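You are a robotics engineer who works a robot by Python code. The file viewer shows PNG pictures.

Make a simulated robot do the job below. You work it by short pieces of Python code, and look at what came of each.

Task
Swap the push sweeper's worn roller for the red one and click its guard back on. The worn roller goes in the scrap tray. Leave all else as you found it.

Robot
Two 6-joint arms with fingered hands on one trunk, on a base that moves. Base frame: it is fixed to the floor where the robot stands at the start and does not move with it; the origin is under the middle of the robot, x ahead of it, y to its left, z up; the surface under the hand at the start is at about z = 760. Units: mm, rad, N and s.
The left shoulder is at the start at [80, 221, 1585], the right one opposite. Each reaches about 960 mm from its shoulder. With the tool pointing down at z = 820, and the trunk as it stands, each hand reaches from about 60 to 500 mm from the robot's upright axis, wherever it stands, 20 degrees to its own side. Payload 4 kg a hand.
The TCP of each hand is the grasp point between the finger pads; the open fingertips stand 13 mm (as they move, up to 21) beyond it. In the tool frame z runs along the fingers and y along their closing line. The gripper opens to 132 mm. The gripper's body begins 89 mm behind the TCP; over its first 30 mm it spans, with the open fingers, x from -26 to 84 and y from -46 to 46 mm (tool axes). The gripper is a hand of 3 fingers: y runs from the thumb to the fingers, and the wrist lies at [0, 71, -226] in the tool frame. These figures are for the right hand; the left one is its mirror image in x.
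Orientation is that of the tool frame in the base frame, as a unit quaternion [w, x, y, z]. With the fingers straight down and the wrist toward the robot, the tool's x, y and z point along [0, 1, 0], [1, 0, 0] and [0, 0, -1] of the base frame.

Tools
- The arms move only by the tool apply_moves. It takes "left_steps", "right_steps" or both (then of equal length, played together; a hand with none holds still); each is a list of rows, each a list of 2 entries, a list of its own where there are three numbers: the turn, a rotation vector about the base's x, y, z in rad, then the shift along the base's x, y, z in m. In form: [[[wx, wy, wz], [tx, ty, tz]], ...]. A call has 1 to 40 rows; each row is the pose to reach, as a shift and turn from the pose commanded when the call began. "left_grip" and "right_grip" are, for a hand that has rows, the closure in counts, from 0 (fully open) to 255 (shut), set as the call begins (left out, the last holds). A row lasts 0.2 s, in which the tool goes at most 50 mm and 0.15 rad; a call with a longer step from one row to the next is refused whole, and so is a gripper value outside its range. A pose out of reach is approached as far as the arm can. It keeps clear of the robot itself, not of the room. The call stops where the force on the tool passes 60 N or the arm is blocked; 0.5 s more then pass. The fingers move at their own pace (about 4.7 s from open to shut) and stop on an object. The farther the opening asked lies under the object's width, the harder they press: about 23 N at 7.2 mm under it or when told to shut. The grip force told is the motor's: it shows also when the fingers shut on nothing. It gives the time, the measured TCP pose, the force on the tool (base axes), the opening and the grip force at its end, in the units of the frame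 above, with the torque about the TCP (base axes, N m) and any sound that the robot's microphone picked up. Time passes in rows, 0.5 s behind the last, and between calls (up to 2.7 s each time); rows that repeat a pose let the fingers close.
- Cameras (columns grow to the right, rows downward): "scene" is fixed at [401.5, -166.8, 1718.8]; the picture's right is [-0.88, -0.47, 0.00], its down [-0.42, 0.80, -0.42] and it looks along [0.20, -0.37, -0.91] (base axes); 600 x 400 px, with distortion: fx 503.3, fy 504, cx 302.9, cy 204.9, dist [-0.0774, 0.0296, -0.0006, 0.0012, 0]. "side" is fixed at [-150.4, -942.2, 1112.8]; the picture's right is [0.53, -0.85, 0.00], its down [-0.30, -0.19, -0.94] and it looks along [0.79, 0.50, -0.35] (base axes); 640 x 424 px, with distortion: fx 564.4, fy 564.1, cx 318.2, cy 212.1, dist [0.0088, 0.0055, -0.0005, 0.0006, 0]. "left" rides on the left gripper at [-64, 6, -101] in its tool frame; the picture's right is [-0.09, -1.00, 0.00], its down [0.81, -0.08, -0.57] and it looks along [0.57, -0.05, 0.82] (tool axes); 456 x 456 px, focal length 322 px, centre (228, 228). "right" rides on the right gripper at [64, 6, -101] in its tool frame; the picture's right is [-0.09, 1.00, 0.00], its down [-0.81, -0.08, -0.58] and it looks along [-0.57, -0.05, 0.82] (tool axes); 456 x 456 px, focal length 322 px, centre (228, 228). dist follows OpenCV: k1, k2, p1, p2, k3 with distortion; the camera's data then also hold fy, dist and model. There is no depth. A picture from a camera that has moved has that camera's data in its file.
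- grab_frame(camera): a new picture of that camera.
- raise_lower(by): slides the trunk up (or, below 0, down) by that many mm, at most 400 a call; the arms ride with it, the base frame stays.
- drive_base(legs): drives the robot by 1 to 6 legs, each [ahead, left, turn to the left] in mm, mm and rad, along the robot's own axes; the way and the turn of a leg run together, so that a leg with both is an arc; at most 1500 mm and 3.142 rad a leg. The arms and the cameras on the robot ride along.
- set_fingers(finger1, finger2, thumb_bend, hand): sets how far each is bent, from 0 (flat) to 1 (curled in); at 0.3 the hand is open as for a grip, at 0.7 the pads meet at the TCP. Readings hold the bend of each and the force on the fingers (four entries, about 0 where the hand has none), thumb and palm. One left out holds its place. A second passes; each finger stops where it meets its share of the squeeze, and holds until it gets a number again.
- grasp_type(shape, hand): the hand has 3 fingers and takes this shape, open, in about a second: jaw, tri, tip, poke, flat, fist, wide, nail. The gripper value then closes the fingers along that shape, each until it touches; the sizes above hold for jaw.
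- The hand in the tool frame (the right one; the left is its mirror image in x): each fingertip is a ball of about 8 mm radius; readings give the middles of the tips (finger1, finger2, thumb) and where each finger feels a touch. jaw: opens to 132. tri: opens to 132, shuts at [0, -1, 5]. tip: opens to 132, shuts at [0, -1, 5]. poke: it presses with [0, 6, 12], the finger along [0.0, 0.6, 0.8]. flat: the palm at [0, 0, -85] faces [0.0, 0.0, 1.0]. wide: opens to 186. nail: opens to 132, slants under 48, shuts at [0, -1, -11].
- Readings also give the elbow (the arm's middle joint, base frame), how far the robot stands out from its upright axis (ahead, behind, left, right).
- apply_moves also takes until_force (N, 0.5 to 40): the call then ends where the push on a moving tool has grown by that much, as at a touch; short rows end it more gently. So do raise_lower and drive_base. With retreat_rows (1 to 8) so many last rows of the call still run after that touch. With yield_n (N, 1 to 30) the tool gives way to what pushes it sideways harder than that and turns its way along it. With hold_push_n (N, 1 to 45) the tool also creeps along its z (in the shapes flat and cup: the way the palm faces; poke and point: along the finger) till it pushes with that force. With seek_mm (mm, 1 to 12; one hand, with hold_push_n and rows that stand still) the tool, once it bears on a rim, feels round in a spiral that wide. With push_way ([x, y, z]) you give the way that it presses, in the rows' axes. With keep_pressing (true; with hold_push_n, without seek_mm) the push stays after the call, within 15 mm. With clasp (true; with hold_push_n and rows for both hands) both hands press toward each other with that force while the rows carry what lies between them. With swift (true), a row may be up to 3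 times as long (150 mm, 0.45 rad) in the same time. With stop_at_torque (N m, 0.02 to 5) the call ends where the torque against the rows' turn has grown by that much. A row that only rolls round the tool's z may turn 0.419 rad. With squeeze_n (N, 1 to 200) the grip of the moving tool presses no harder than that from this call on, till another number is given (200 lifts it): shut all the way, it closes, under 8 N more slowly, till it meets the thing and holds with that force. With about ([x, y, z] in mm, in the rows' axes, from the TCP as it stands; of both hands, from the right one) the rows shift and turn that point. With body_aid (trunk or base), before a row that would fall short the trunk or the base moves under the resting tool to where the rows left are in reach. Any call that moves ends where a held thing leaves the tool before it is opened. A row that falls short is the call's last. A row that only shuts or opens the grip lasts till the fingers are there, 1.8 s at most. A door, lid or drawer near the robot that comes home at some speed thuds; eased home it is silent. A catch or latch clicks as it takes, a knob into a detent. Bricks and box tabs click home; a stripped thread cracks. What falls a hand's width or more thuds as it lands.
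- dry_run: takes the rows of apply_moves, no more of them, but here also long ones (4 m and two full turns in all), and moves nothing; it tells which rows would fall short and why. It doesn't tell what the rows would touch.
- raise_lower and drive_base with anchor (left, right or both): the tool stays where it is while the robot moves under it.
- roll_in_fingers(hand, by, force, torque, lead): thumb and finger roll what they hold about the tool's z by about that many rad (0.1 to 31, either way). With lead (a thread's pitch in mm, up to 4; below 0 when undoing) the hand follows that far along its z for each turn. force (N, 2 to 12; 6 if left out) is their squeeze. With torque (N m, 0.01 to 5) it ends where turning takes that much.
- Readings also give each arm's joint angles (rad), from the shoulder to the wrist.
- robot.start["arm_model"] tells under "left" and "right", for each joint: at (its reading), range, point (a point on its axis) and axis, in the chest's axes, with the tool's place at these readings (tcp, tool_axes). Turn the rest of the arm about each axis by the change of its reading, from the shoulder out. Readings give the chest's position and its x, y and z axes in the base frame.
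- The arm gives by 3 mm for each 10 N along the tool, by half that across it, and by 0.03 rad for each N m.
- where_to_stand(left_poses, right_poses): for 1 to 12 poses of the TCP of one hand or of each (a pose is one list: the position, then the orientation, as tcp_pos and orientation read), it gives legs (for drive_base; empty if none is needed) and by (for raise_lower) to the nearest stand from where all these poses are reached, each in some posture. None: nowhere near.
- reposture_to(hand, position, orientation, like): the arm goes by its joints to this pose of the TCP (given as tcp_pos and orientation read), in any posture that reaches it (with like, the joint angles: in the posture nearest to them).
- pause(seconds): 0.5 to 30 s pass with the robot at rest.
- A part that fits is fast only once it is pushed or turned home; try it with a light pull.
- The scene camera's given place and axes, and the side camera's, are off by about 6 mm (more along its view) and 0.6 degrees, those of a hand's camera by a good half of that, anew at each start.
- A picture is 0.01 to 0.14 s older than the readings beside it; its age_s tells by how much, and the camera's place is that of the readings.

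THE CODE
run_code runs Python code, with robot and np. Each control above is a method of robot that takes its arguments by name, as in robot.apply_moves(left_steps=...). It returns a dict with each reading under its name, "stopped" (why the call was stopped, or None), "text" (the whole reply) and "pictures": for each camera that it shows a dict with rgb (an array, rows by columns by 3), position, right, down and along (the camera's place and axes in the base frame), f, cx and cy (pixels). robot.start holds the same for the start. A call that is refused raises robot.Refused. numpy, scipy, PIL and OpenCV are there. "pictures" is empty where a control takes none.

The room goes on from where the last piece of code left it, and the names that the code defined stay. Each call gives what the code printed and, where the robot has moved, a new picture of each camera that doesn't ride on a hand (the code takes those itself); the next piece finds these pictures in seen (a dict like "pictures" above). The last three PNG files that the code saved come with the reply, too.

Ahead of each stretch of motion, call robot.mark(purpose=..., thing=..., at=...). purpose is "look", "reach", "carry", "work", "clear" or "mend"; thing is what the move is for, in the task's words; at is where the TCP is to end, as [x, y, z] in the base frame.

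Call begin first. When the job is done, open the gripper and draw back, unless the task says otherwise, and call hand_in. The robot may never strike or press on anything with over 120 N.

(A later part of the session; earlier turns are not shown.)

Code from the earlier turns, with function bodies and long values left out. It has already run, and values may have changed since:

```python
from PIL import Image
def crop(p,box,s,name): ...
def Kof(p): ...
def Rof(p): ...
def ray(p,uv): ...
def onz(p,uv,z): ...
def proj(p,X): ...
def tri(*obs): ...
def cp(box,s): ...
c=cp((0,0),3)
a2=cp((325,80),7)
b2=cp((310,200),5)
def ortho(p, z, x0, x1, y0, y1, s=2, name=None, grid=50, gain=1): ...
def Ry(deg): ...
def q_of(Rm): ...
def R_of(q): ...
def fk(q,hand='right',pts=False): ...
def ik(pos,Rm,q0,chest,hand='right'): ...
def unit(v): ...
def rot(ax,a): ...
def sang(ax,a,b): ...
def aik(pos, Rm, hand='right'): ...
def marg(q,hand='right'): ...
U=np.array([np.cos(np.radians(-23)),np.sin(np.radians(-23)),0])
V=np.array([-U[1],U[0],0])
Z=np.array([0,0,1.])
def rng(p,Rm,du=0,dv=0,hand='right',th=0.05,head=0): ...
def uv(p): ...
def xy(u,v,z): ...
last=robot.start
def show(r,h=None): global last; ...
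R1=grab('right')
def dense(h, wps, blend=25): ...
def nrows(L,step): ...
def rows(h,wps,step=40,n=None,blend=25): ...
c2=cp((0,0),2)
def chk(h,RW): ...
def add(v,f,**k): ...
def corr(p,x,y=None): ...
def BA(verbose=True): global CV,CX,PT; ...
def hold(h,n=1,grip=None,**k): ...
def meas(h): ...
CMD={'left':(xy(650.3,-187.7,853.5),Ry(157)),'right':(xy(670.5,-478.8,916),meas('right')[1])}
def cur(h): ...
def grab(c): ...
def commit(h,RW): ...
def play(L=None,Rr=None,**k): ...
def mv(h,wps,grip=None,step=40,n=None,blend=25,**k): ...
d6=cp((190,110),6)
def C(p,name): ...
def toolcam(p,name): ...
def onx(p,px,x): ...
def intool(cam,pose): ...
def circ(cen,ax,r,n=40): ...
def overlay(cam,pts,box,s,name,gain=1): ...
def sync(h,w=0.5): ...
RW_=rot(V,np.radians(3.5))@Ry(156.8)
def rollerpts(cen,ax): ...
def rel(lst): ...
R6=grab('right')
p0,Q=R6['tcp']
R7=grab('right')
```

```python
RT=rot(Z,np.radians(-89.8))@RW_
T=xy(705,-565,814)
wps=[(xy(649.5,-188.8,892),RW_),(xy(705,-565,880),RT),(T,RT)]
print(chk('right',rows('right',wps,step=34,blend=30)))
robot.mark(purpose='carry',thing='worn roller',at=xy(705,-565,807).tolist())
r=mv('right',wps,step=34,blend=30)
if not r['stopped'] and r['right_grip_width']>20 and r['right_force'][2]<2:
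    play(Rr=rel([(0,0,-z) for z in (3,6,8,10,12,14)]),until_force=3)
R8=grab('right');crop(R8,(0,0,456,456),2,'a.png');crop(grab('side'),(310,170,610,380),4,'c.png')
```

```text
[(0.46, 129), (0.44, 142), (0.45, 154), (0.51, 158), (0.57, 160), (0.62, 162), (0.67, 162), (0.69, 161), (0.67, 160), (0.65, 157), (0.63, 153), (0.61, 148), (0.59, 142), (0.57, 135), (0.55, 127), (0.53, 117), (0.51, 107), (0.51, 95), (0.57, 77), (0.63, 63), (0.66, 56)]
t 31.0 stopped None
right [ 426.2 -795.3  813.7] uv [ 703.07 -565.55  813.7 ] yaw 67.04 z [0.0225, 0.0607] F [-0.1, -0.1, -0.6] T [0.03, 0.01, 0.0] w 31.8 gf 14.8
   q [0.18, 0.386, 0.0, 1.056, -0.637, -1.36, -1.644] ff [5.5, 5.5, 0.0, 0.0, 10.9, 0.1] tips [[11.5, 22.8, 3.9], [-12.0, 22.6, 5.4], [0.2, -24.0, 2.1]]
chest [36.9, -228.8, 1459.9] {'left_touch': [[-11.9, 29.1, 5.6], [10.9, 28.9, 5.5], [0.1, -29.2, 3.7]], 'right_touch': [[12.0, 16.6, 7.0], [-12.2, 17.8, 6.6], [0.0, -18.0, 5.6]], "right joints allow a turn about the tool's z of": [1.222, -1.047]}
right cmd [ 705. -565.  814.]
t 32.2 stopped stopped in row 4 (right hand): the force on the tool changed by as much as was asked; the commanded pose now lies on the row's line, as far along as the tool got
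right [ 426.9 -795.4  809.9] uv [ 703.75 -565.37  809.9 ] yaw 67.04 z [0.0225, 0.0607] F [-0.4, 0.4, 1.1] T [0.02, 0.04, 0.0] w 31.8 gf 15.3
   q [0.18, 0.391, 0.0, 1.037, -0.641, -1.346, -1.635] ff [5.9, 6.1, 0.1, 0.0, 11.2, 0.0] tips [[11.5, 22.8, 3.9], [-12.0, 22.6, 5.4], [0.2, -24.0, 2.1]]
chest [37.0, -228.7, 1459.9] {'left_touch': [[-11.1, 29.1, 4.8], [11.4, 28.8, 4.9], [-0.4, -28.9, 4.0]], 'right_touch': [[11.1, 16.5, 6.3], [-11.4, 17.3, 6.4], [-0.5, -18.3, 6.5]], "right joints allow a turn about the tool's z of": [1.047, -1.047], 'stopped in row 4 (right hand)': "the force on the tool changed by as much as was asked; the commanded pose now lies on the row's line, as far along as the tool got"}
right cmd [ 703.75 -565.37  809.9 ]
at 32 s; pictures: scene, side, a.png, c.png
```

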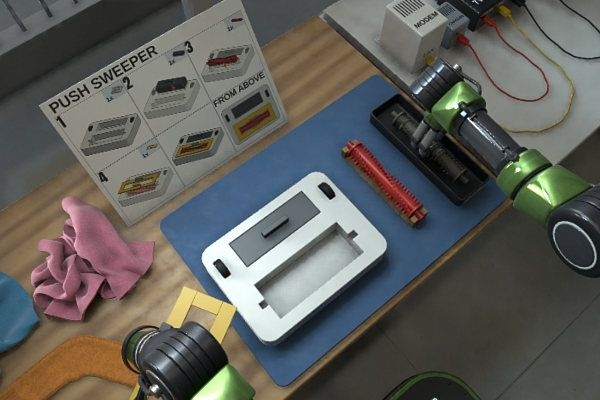

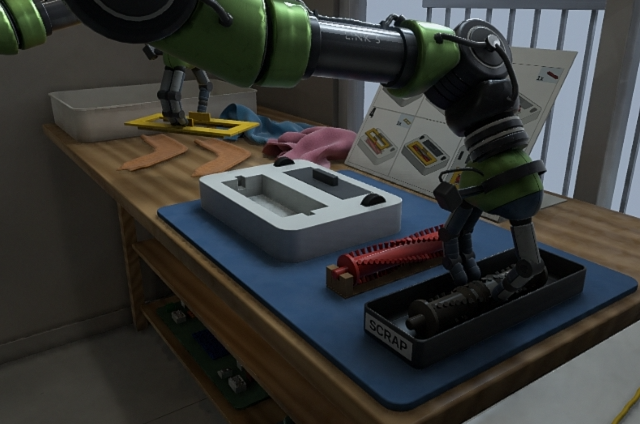

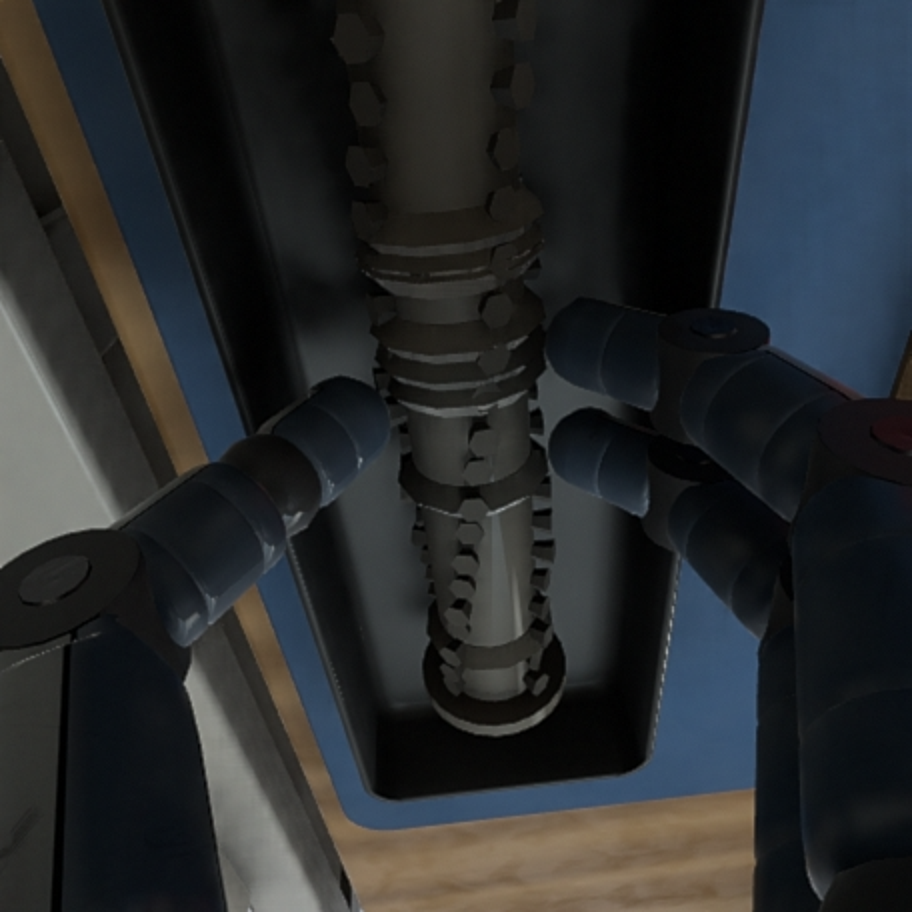

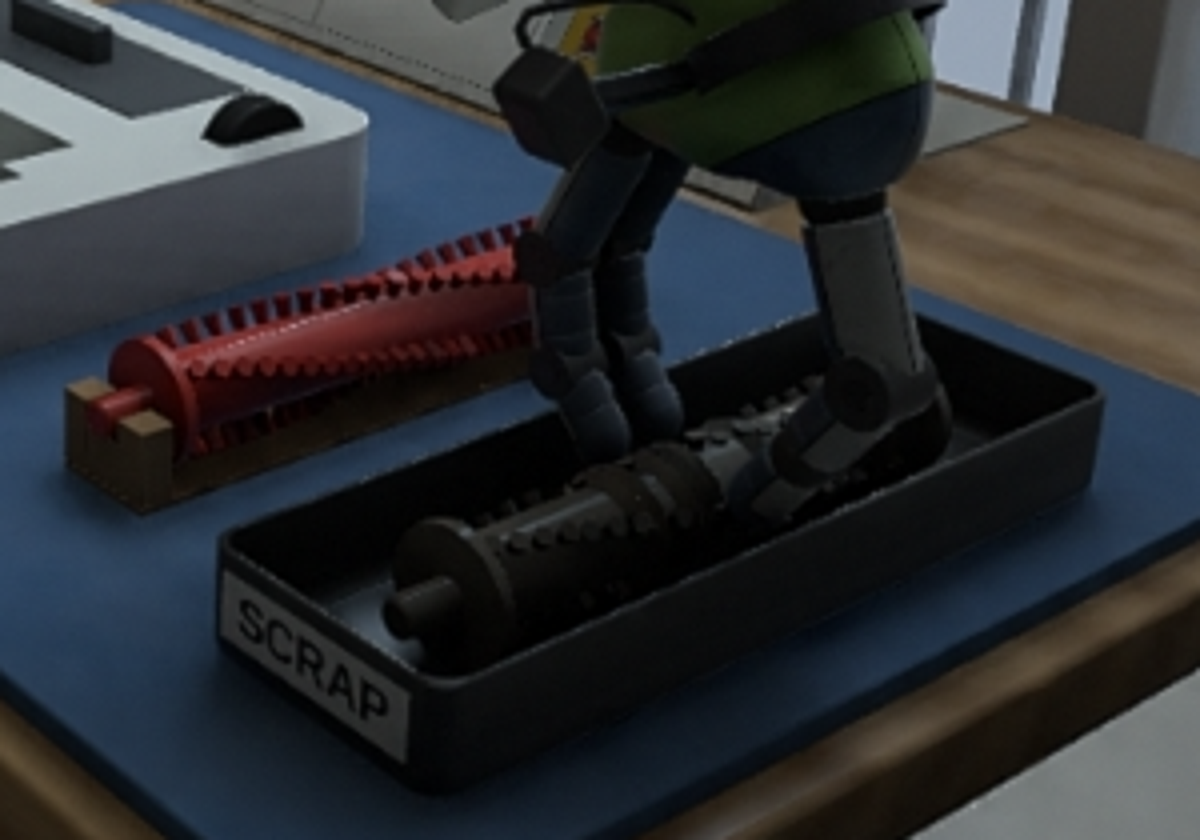

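```python
S5=grab('scene');D5=grab('side')
im1=Image.fromarray(S5['rgb']).crop((240,210,380,330)).resize((980,840),Image.BICUBIC)
im2=Image.fromarray(D5['rgb']).crop((210,160,340,230)).resize((1040,560),Image.BICUBIC)
im=Image.new('RGB',(1040,1400));im.paste(im1,(0,0));im.paste(im2,(0,840));im.save('c.png')
RC=xy(705.5,-434.3,796.5)
overlay(CV['R3'],rollerpts(RC,U),(220,0,380,300),5,'a.png',1.3)
overlay(CV['L3'],rollerpts(RC,U),(145,310,385,400),6,'b1.png',1.5)
overlay(CV['D'],rollerpts(RC,U),(320,210,480,305),9,'b2.png',1.8)
im=Image.new('RGB',(1440,1400));im.paste(Image.open('b1.png'),(0,0));im.paste(Image.open('b2.png'),(0,545));im.save('b.png')
Image.open('a.png').save('a.png');Image.open('c.png').save('c.png')
```

```text
at 32 s; pictures: b.png, a.png, c.png
```

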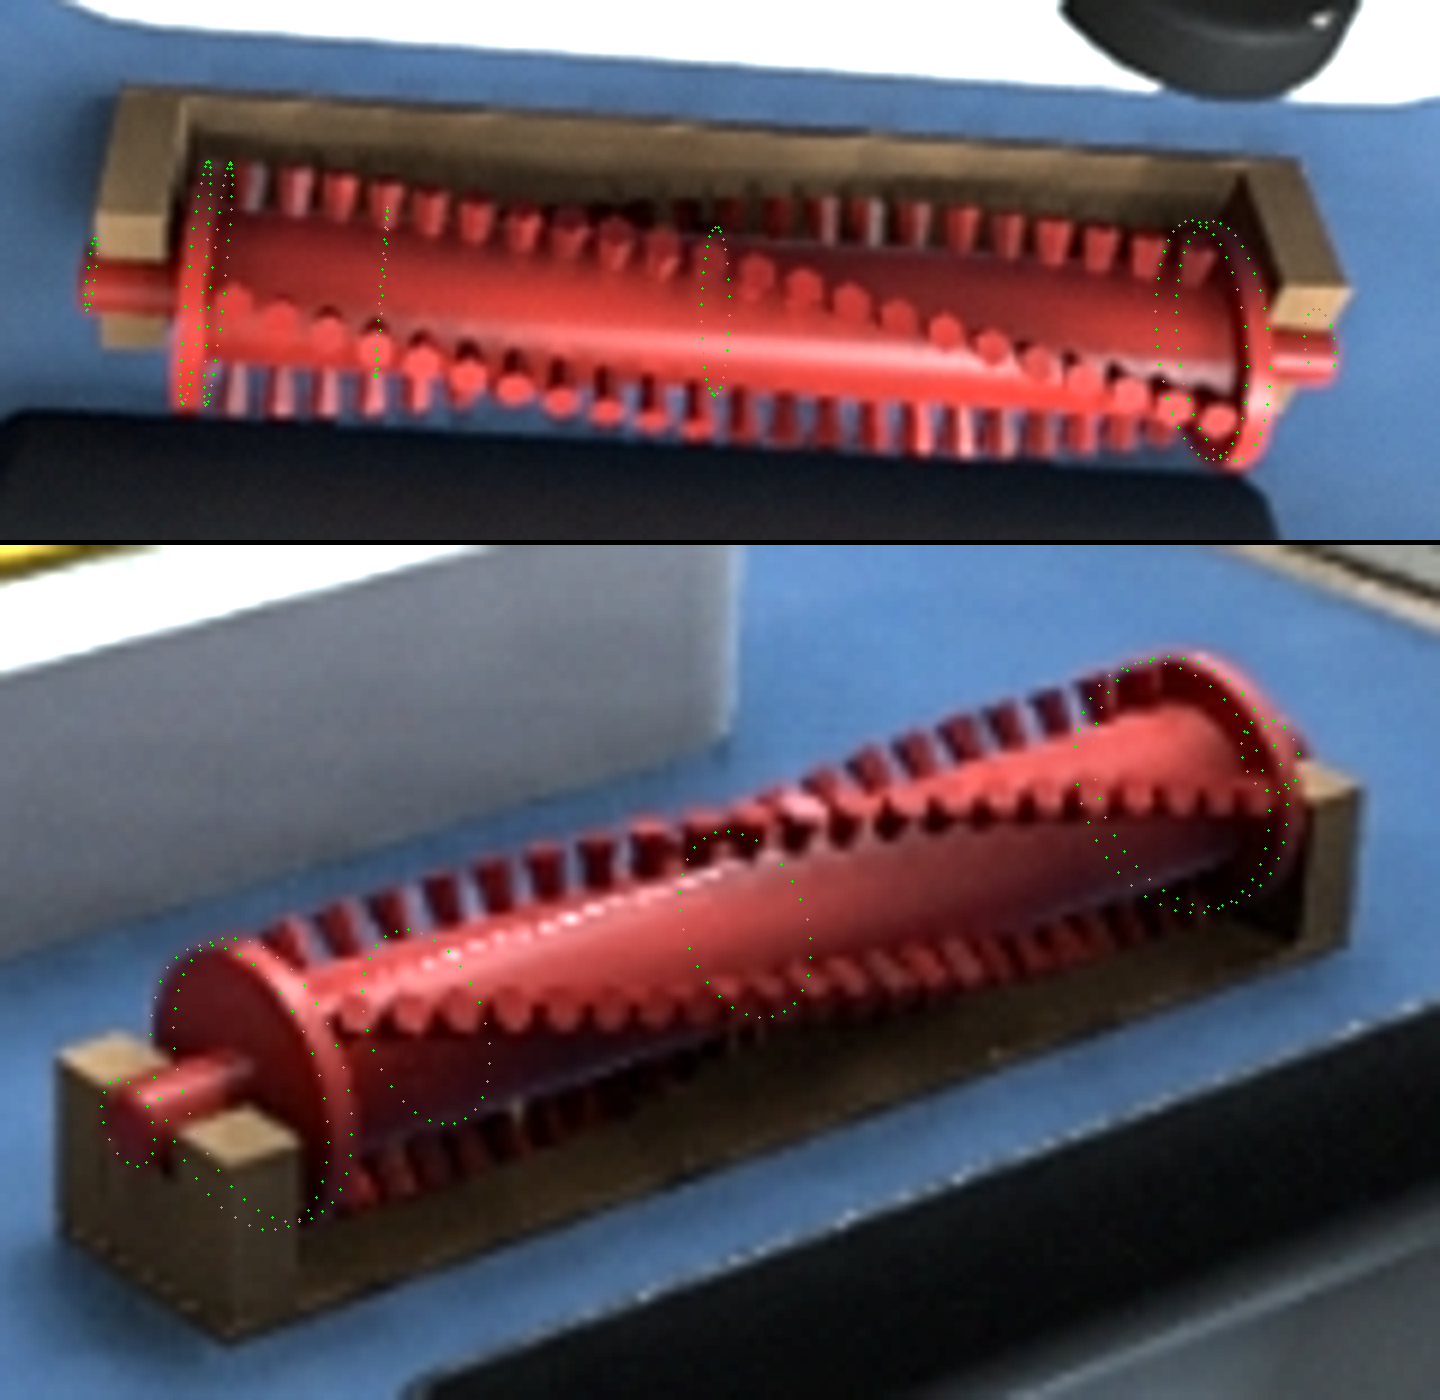

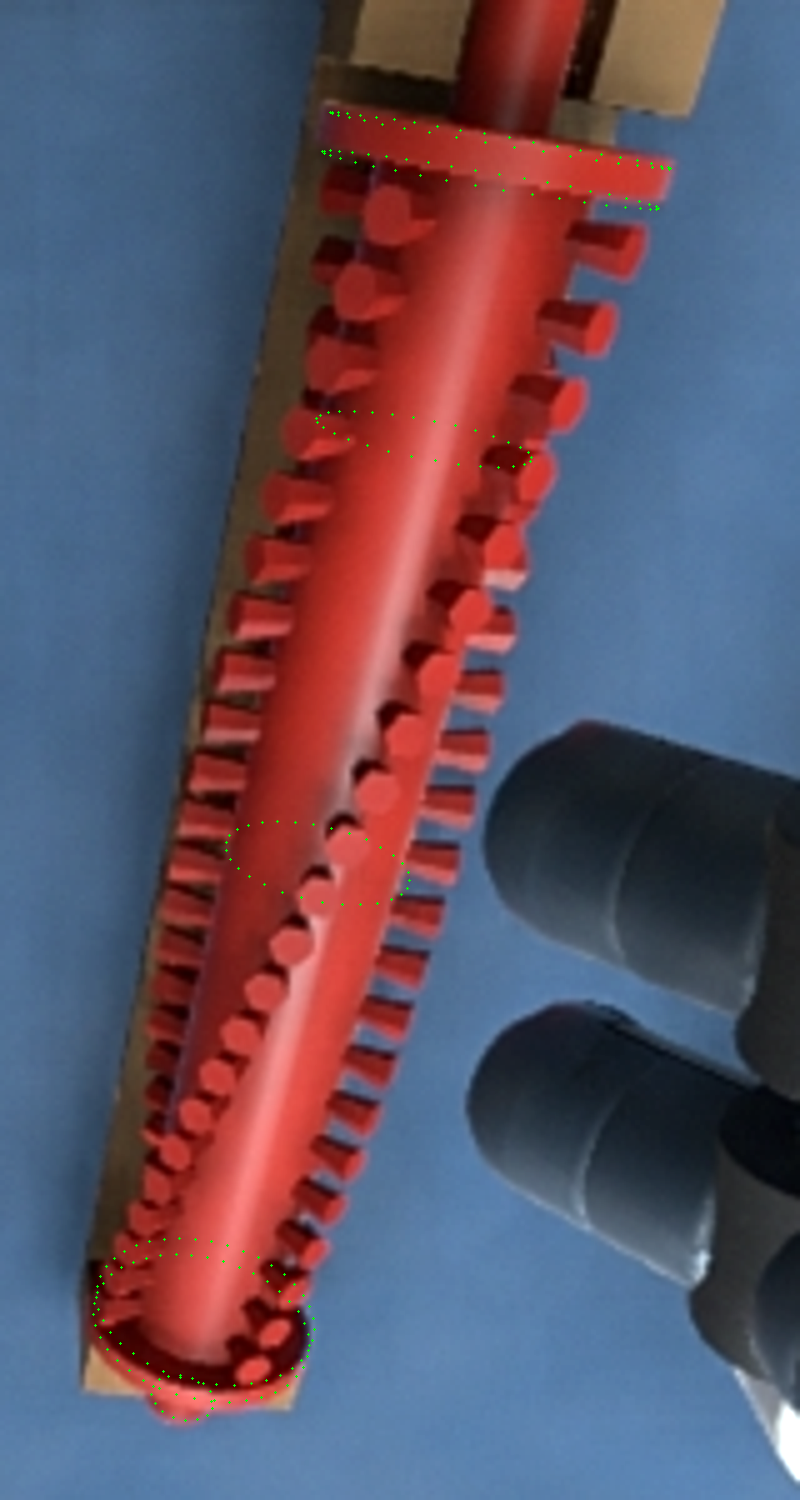

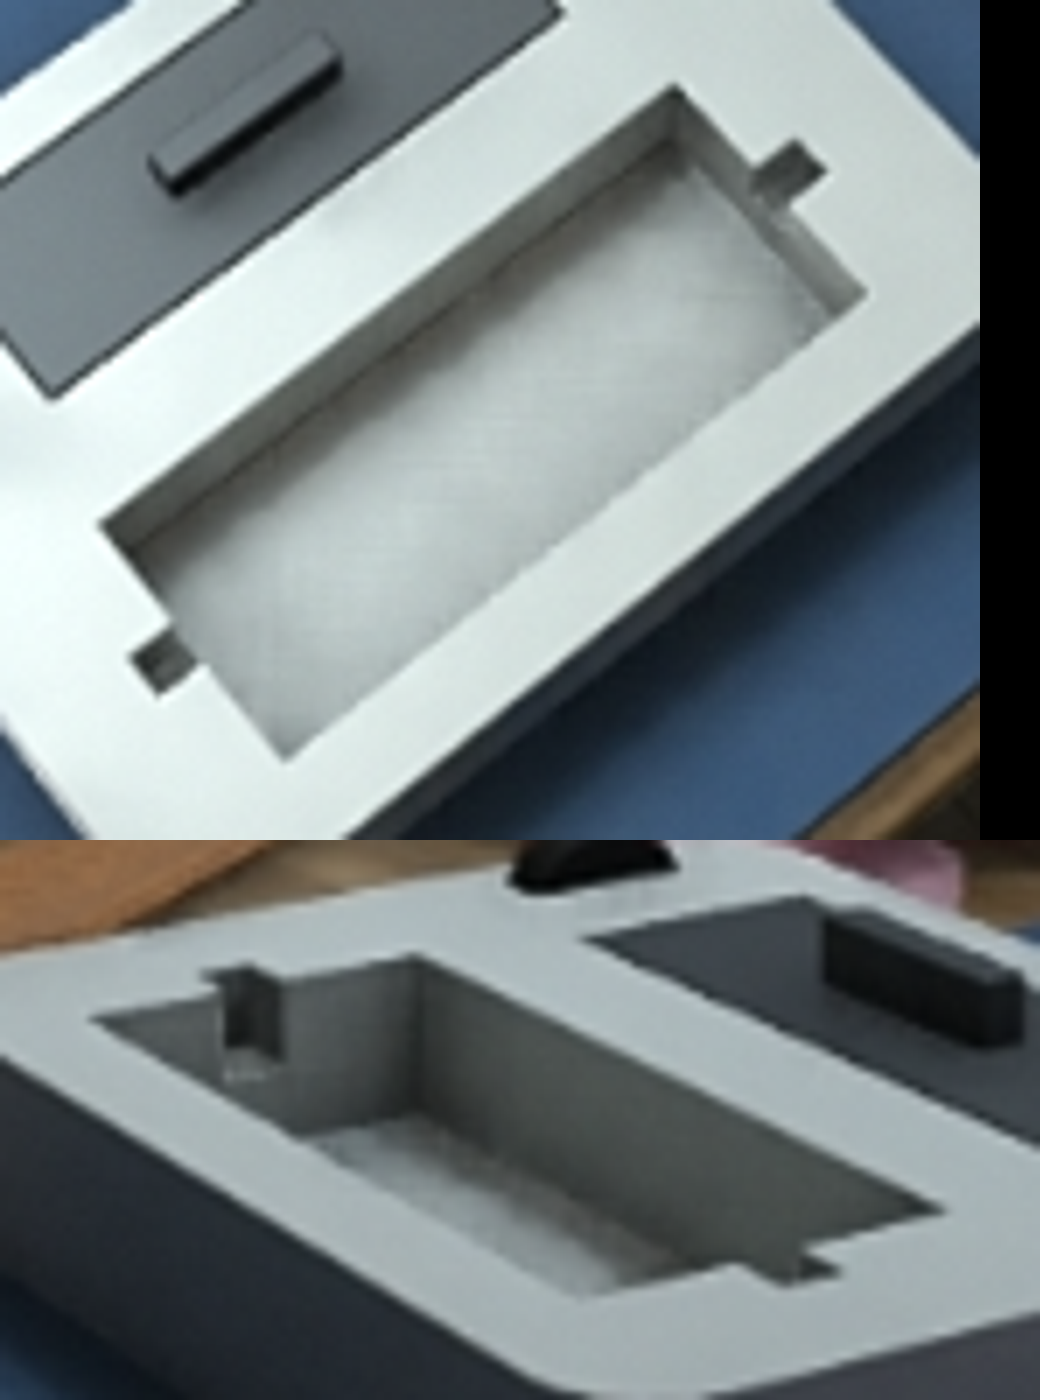

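```python
robot.mark(purpose='clear',thing='worn roller',at=CMD['right'][0].tolist())
play(Rr=rel([(0,0,0)]),right_grip=172)
RG=xy(706.3,-434.9,809.2)
robot.mark(purpose='reach',thing='red roller',at=RG.tolist())
mv('right',[(CMD['right'][0]+[0,0,45],RT),(RG+[0,0,48],RT),(RG,RT)],grip=162,step=28,blend=22)
R9=grab('right');D9=grab('side')
def rollerpts(cen,ax):
    return np.vstack([circ(cen+ax*s_,ax,r_,n_) for s_,r_,n_ in[(-95,20,40),(-91,20,40),(95,20,40),(91,20,40),(-112.5,6,16),(112.5,6,16),(0,13,30),(-60,13,30)]])
overlay(C(R9,'right'),rollerpts(xy(706.3,-434.5,796.7),U),(0,0,456,456),3,'a.png',1.2);crop(D9,(310,170,610,380),4,'c.png')
```

```text
t 33.4 stopped None
right [ 426.6 -795.2  809.6] uv [ 703.4 -565.3  809.6] yaw 67.04 z [0.0225, 0.0607] F [0.6, -0.2, 0.3] T [0.0, 0.0, -0.03] w 43.6 gf 0.1
   q [0.18, 0.391, 0.0, 1.035, -0.641, -1.346, -1.635] ff [0.0, 0.0, 0.0, 0.0, 0.2, 0.0] tips [[11.8, 29.1, 5.2], [-11.9, 29.2, 4.9], [-0.1, -29.3, 3.2]]
chest [36.8, -228.5, 1459.9] {'left_mean force': [0.22, 0.3, -0.16], 'left_touch': [[-12.9, 28.9, 5.0], [12.5, 29.1, 4.6], [0.1, -28.6, 4.2]], 'right_mean force': [0.13, 0.07, 0.48], "right joints allow a turn about the tool's z of": [1.047, -1.047]}
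right cmd [ 703.75 -565.37  809.9 ]
t 35.7 stopped None
right [ 480.2 -674.9  809.4] uv [ 705.73 -433.62  809.4 ] yaw 67.16 z [0.0248, 0.0521] F [-0.7, -0.2, 0.0] T [-0.01, -0.05, 0.03] w 48.2 gf 0.1
   q [-0.082, 0.372, 0.0, 1.066, -0.641, -1.504, -1.428] ff [0.1, 0.0, 0.1, 0.0, 0.0, 0.1] tips [[11.1, 32.0, 5.0], [-11.8, 32.4, 5.2], [0.4, -32.2, 4.2]]
chest [37.7, -228.2, 1458.7] {'left_touch': [[-11.9, 28.7, 4.9], [11.7, 29.1, 4.7], [0.9, -28.1, 4.7]], "right joints allow a turn about the tool's z of": [4.538, -1.396]}
right cmd [ 706.3 -434.9  809.2]
at 36 s; pictures: scene, side, a.png, c.png
```

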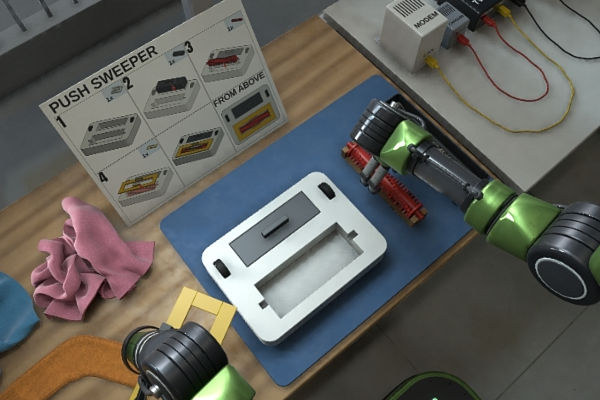

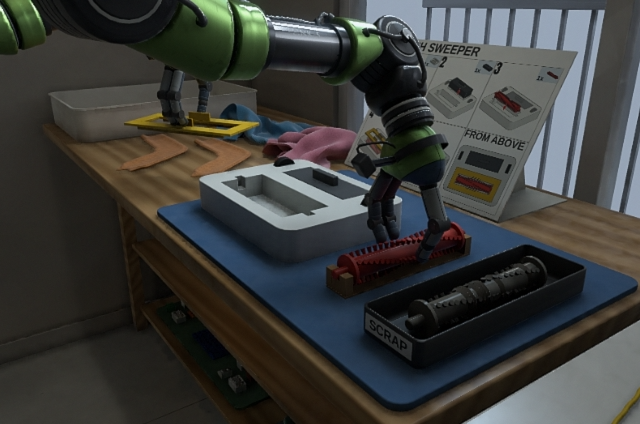

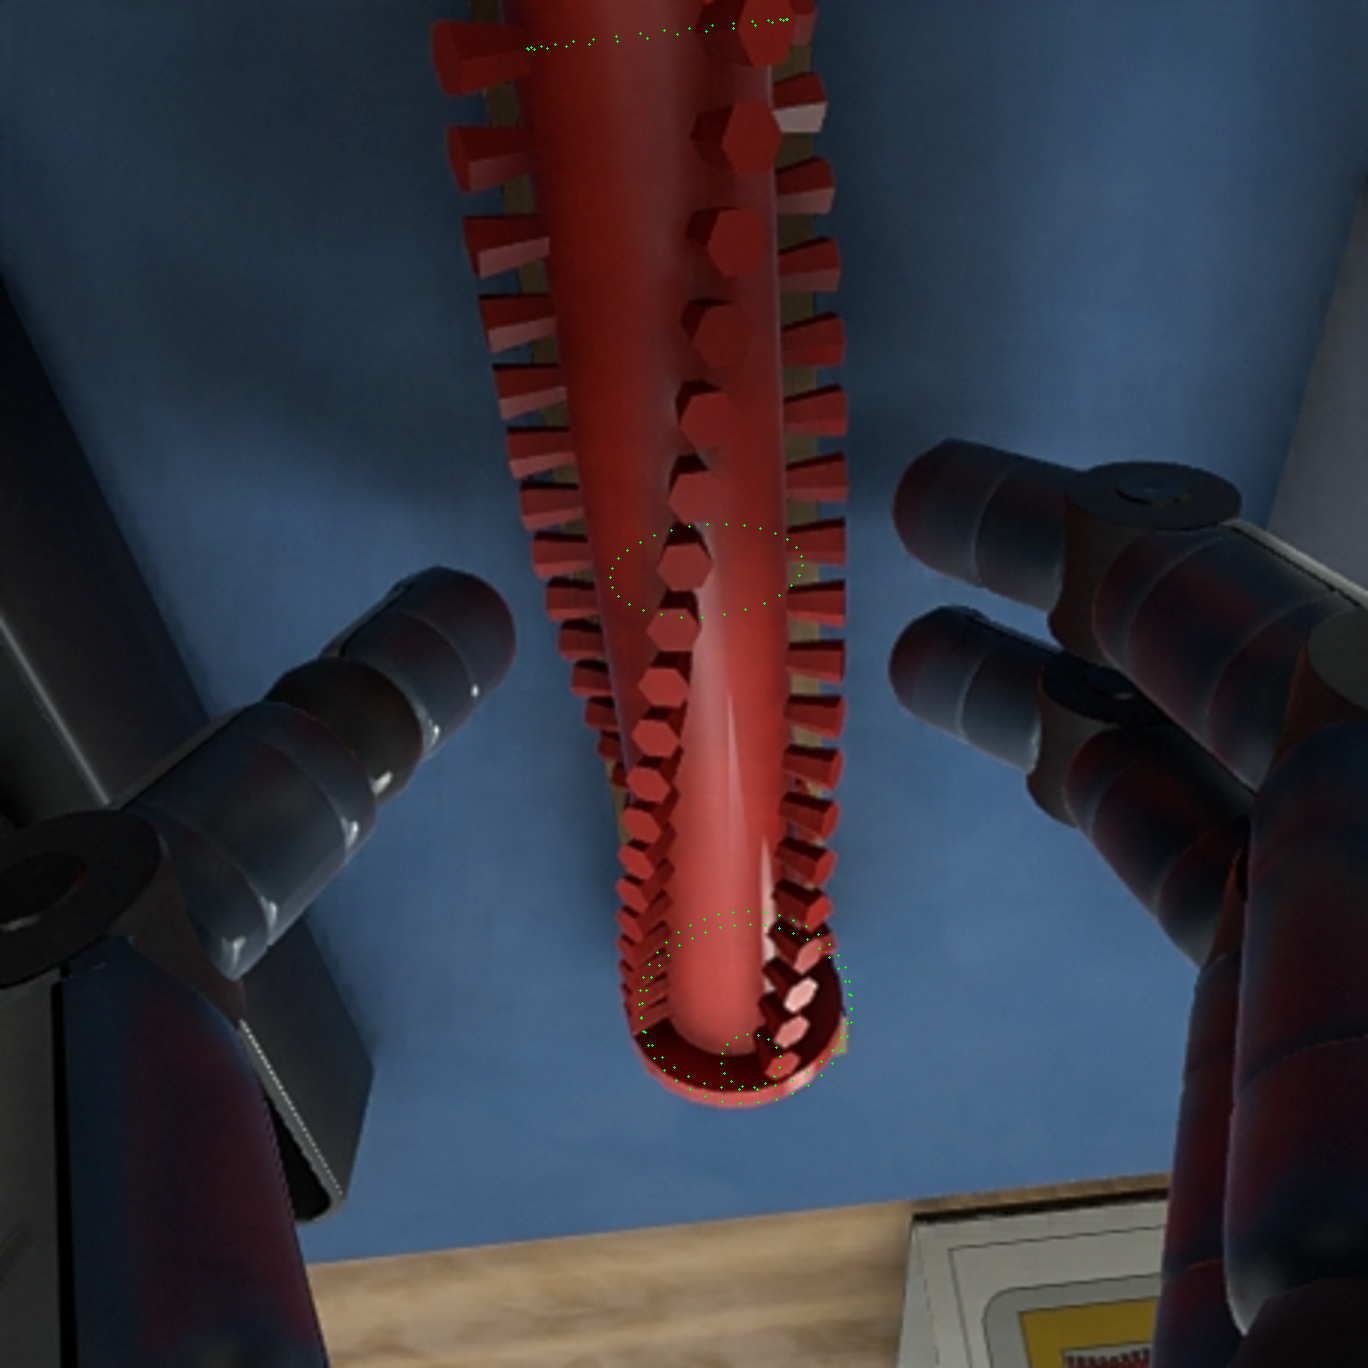

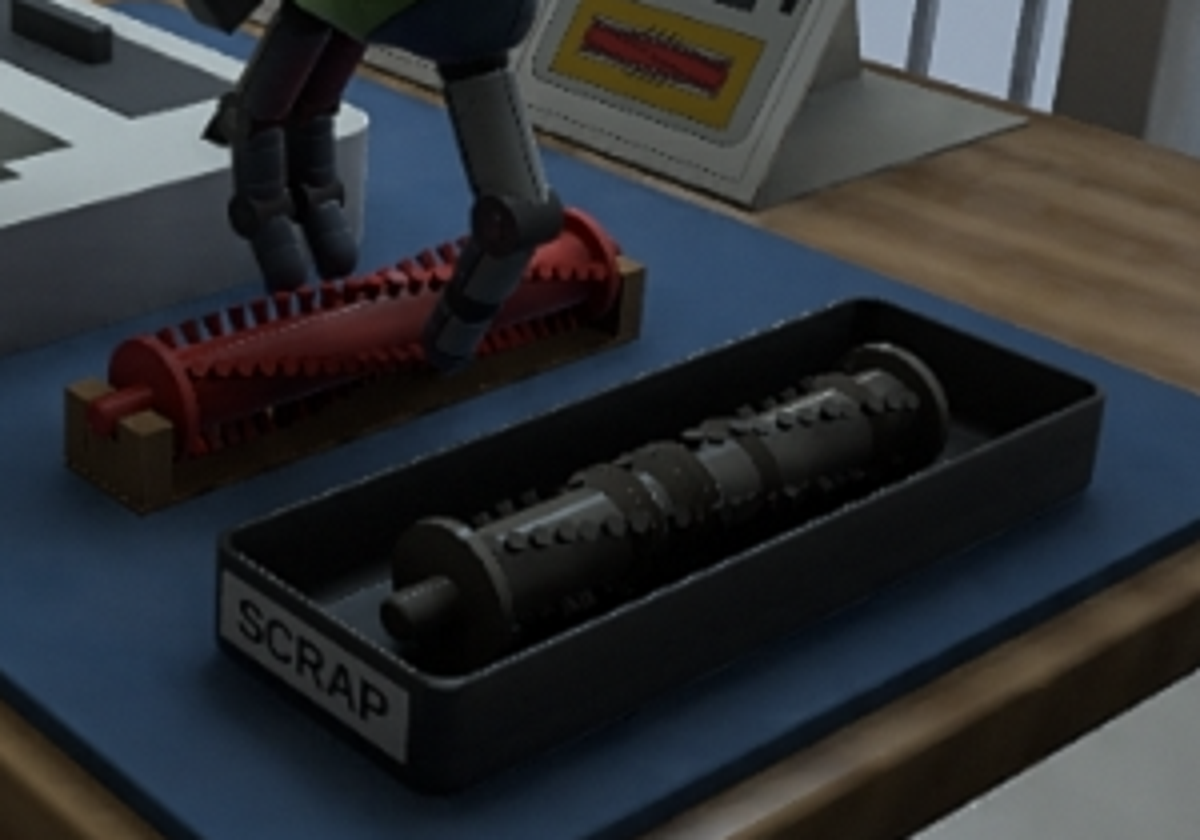

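```python
r=play(Rr=rel([(0,0,0)]),right_grip=255,squeeze_n=15)
print(r['right_touch'])
if 28<r['right_grip_width']<42:
    robot.mark(purpose='carry',thing='red roller',at=xy(650,-188.8,848).tolist())
    wps=[(RG+[0,0,82],RT),(xy(650,-188.8,892),RW_),(xy(650,-188.8,848),RW_)]
    print(chk('right',rows('right',wps,step=34,blend=25)))
    mv('right',wps,step=34,blend=25)
R10=grab('right');D10=grab('side');S10=grab('scene');L10=grab('left')
crop(R10,(0,0,456,456),3,'a.png');crop(D10,(190,110,410,270),6,'c.png');crop(S10,(240,200,380,330),8,'b.png')
```

```text
t 37.1 stopped None
right [ 479.8 -675.   809.2] uv [ 705.4  -433.87  809.2 ] yaw 67.16 z [0.0248, 0.0521] F [-0.8, 0.3, 0.5] T [0.01, 0.0, 0.01] w 34.4 gf 15.0
   q [-0.082, 0.37, 0.0, 1.066, -0.641, -1.503, -1.428] ff [5.8, 5.8, 0.1, 0.0, 11.1, 0.1] tips [[12.1, 25.2, 5.3], [-12.1, 24.0, 5.3], [0.3, -22.6, 3.5]]
chest [37.6, -228.1, 1458.7] {'left_mean force': [0.13, 0.05, -0.75], 'left_touch': [[-12.0, 28.6, 4.9], [12.0, 28.6, 4.2], [0.0, -29.1, 3.6]], 'right_mean force': [-0.11, -0.28, 0.3], 'right_touch': [[12.1, 18.6, 7.5], [-11.1, 19.8, 6.4], [0.0, -17.4, 6.4]], "right joints allow a turn about the tool's z of": [4.538, -1.396]}
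right cmd [ 706.3 -434.9  809.2]
[[12.1, 18.6, 7.5], [-11.1, 19.8, 6.4], [0.0, -17.4, 6.4]]
[(0.48, 67), (0.42, 81), (0.35, 100), (0.32, 112), (0.35, 119), (0.38, 124), (0.41, 130), (0.45, 135), (0.48, 139), (0.51, 143), (0.55, 146), (0.58, 149), (0.61, 152), (0.65, 154), (0.68, 155), (0.68, 156), (0.61, 156), (0.54, 156), (0.47, 155), (0.44, 146), (0.45, 134), (0.47, 127)]
t 42.0 stopped None
right [ 524.3 -428.5  848.4] uv [ 650.05 -189.58  848.4 ] yaw 156.66 z [-0.0547, 0.0286] F [-0.1, -0.2, -0.3] T [-0.01, 0.04, -0.02] w 33.7 gf 15.2
   q [-0.527, 0.197, 0.0, 1.424, -0.347, -1.075, -2.529] ff [5.7, 5.8, 0.0, 0.0, 11.5, 0.1] tips [[11.9, 23.3, 5.2], [-12.1, 24.0, 5.3], [0.3, -22.6, 3.5]]
chest [37.2, -226.7, 1460.0] {'left_touch': [[-11.7, 29.1, 5.3], [10.8, 28.8, 5.4], [-0.7, -29.0, 4.5]], 'right_touch': [[12.2, 18.3, 7.3], [-11.1, 18.6, 6.8], [0.3, -17.6, 6.1]], "right joints allow a turn about the tool's z of": [1.92, -0.349]}
right cmd [ 650.  -188.8  848. ]
at 42 s; pictures: scene, side, a.png, c.png, b.png
```

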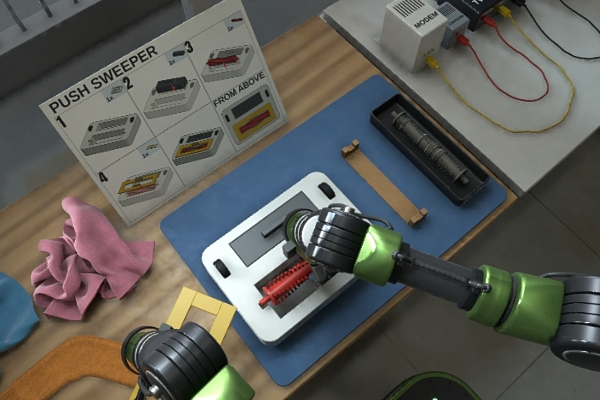

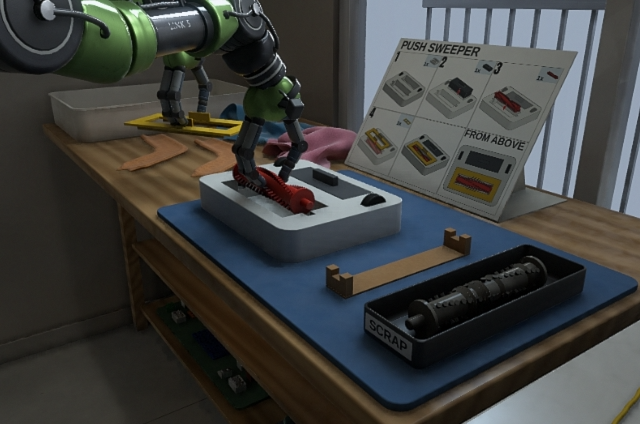

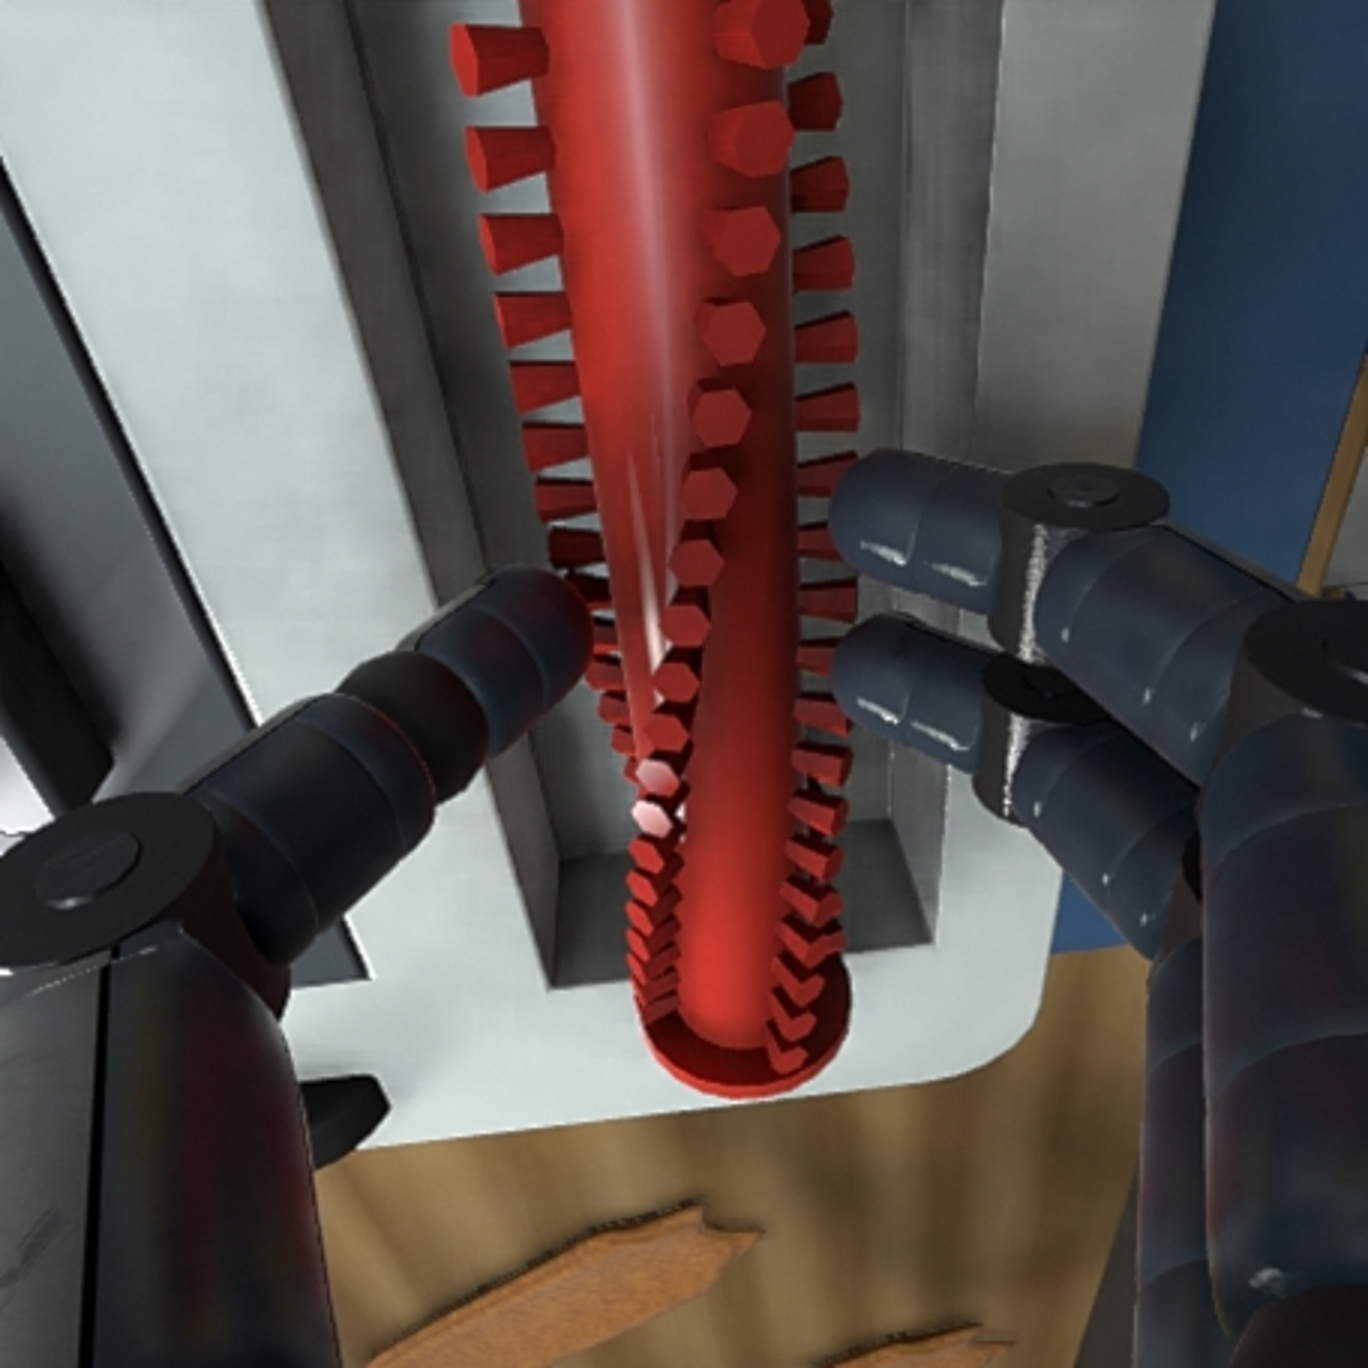

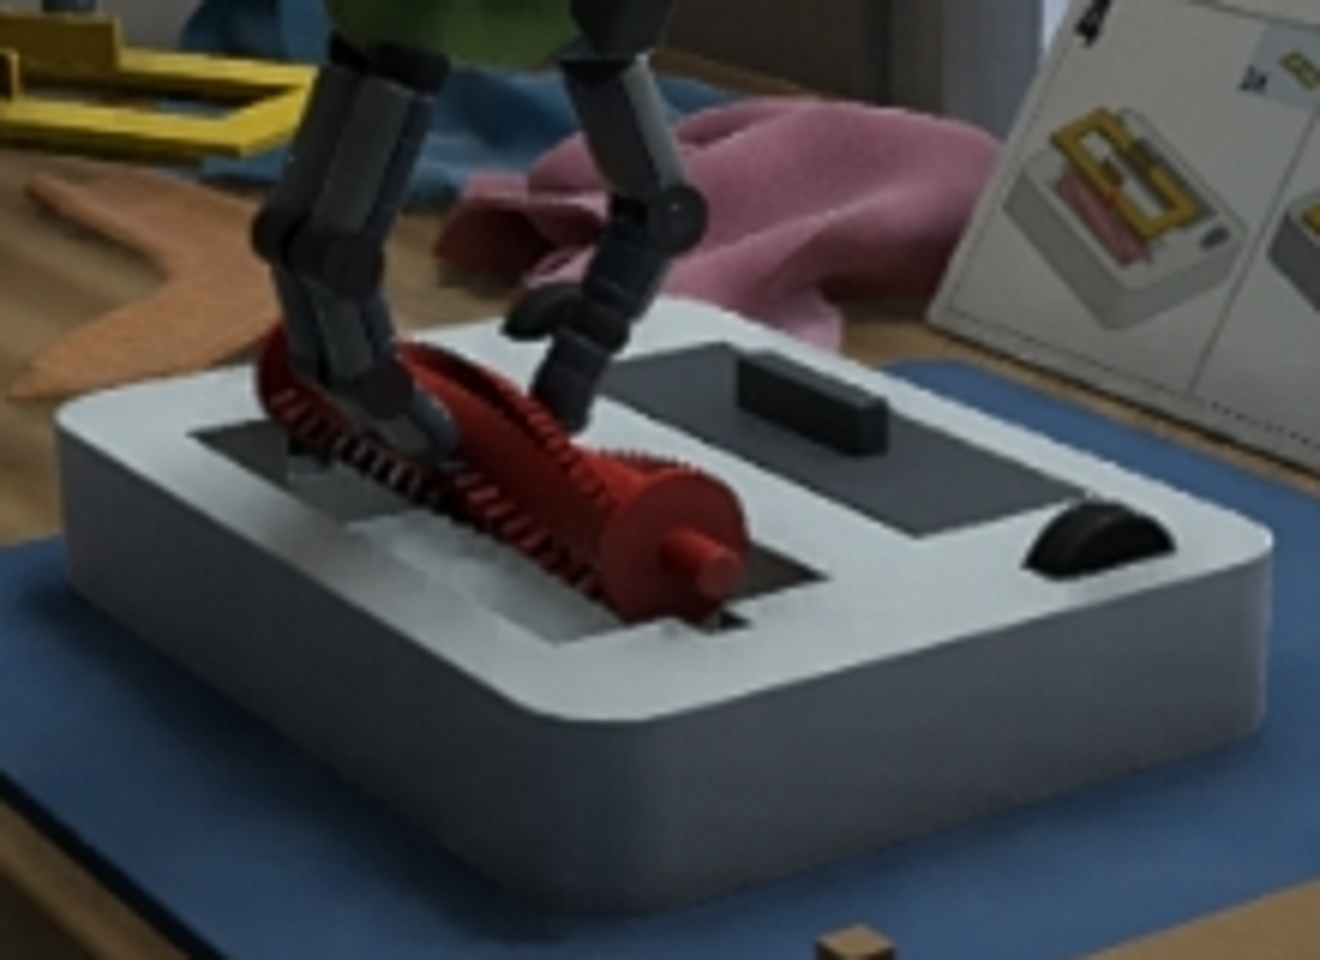

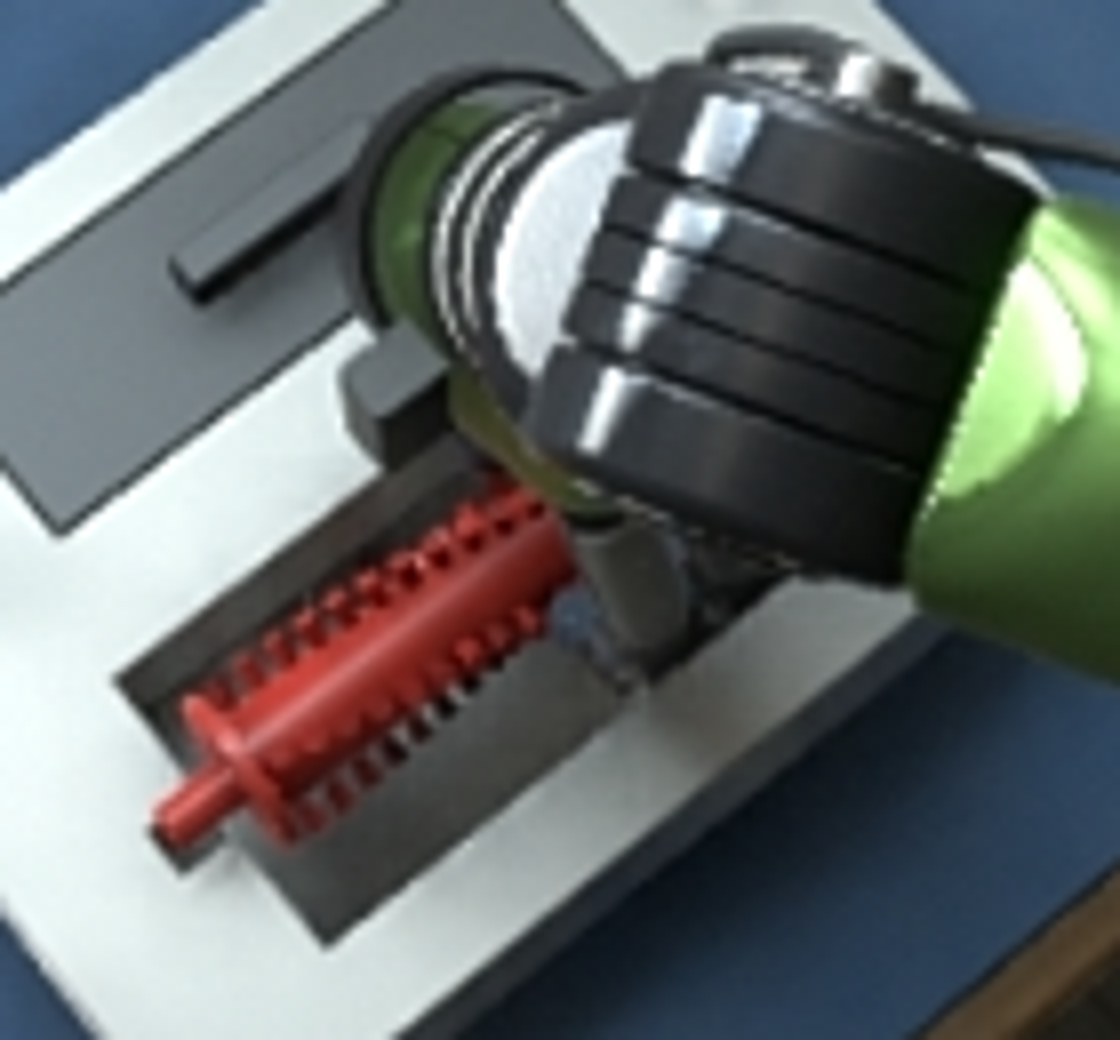

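```python
cam=C(R10,'right')
print('well',[uv(onz(cam,c(*px),820.3)).round(1).tolist() for px in [(548,991),(936,946),(267,0),(437,603),(1004,0),(974,455)]])
zc=834.3
print('core',[uv(onz(cam,c(*px),zc)).round(1).tolist() for px in [(521,10),(786,90),(587,420),(795,375),(800,630),(612,600),(639,1003),(851,990)]])
print('scene pin',uv(onz(C(S10,'scene'),cp((240,200),8)(162,836),zc)),'side pin',uv(onz(C(D10,'side'),d6(720,570),zc)))
o,v=ray(C(D10,'side'),d6(720,570));print(uv(o+v*((-301.5-o@V)/(v@V))))
cen=xy(649.3,-189,zc)
overlay(cam,rollerpts(cen,V),(90,0,370,400),4,'a.png',1.3)
overlay(C(D10,'side'),np.vstack([rollerpts(cen,V),PT['sFR'],PT['sNR']]),(210,150,340,230),11,'b.png',1.5)
overlay(C(S10,'scene'),np.vstack([rollerpts(cen,V),PT['sFL'],PT['sNL']]),(245,255,325,325),14,'c.png',1)
```

```text
well [[691.6, -88.2, 820.3], [611.5, -87.6, 820.3], [690.7, -255.0, 820.3], [691.2, -180.5, 820.3], [611.0, -246.7, 820.3], [610.8, -193.5, 820.3]]
core [[663.1, -251.1, 834.3], [637.7, -241.8, 834.3], [663.3, -210.3, 834.3], [637.9, -212.6, 834.3], [638.6, -176.7, 834.3], [664.0, -185.2, 834.3], [671.7, -99.2, 834.3], [631.9, -95.5, 834.3]]
scene pin [650.67 -74.72 834.3 ] side pin [ 648.98 -300.58  834.3 ]
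[ 648.37 -301.5   834.7 ]
at 42 s; pictures: a.png, b.png, c.png
```

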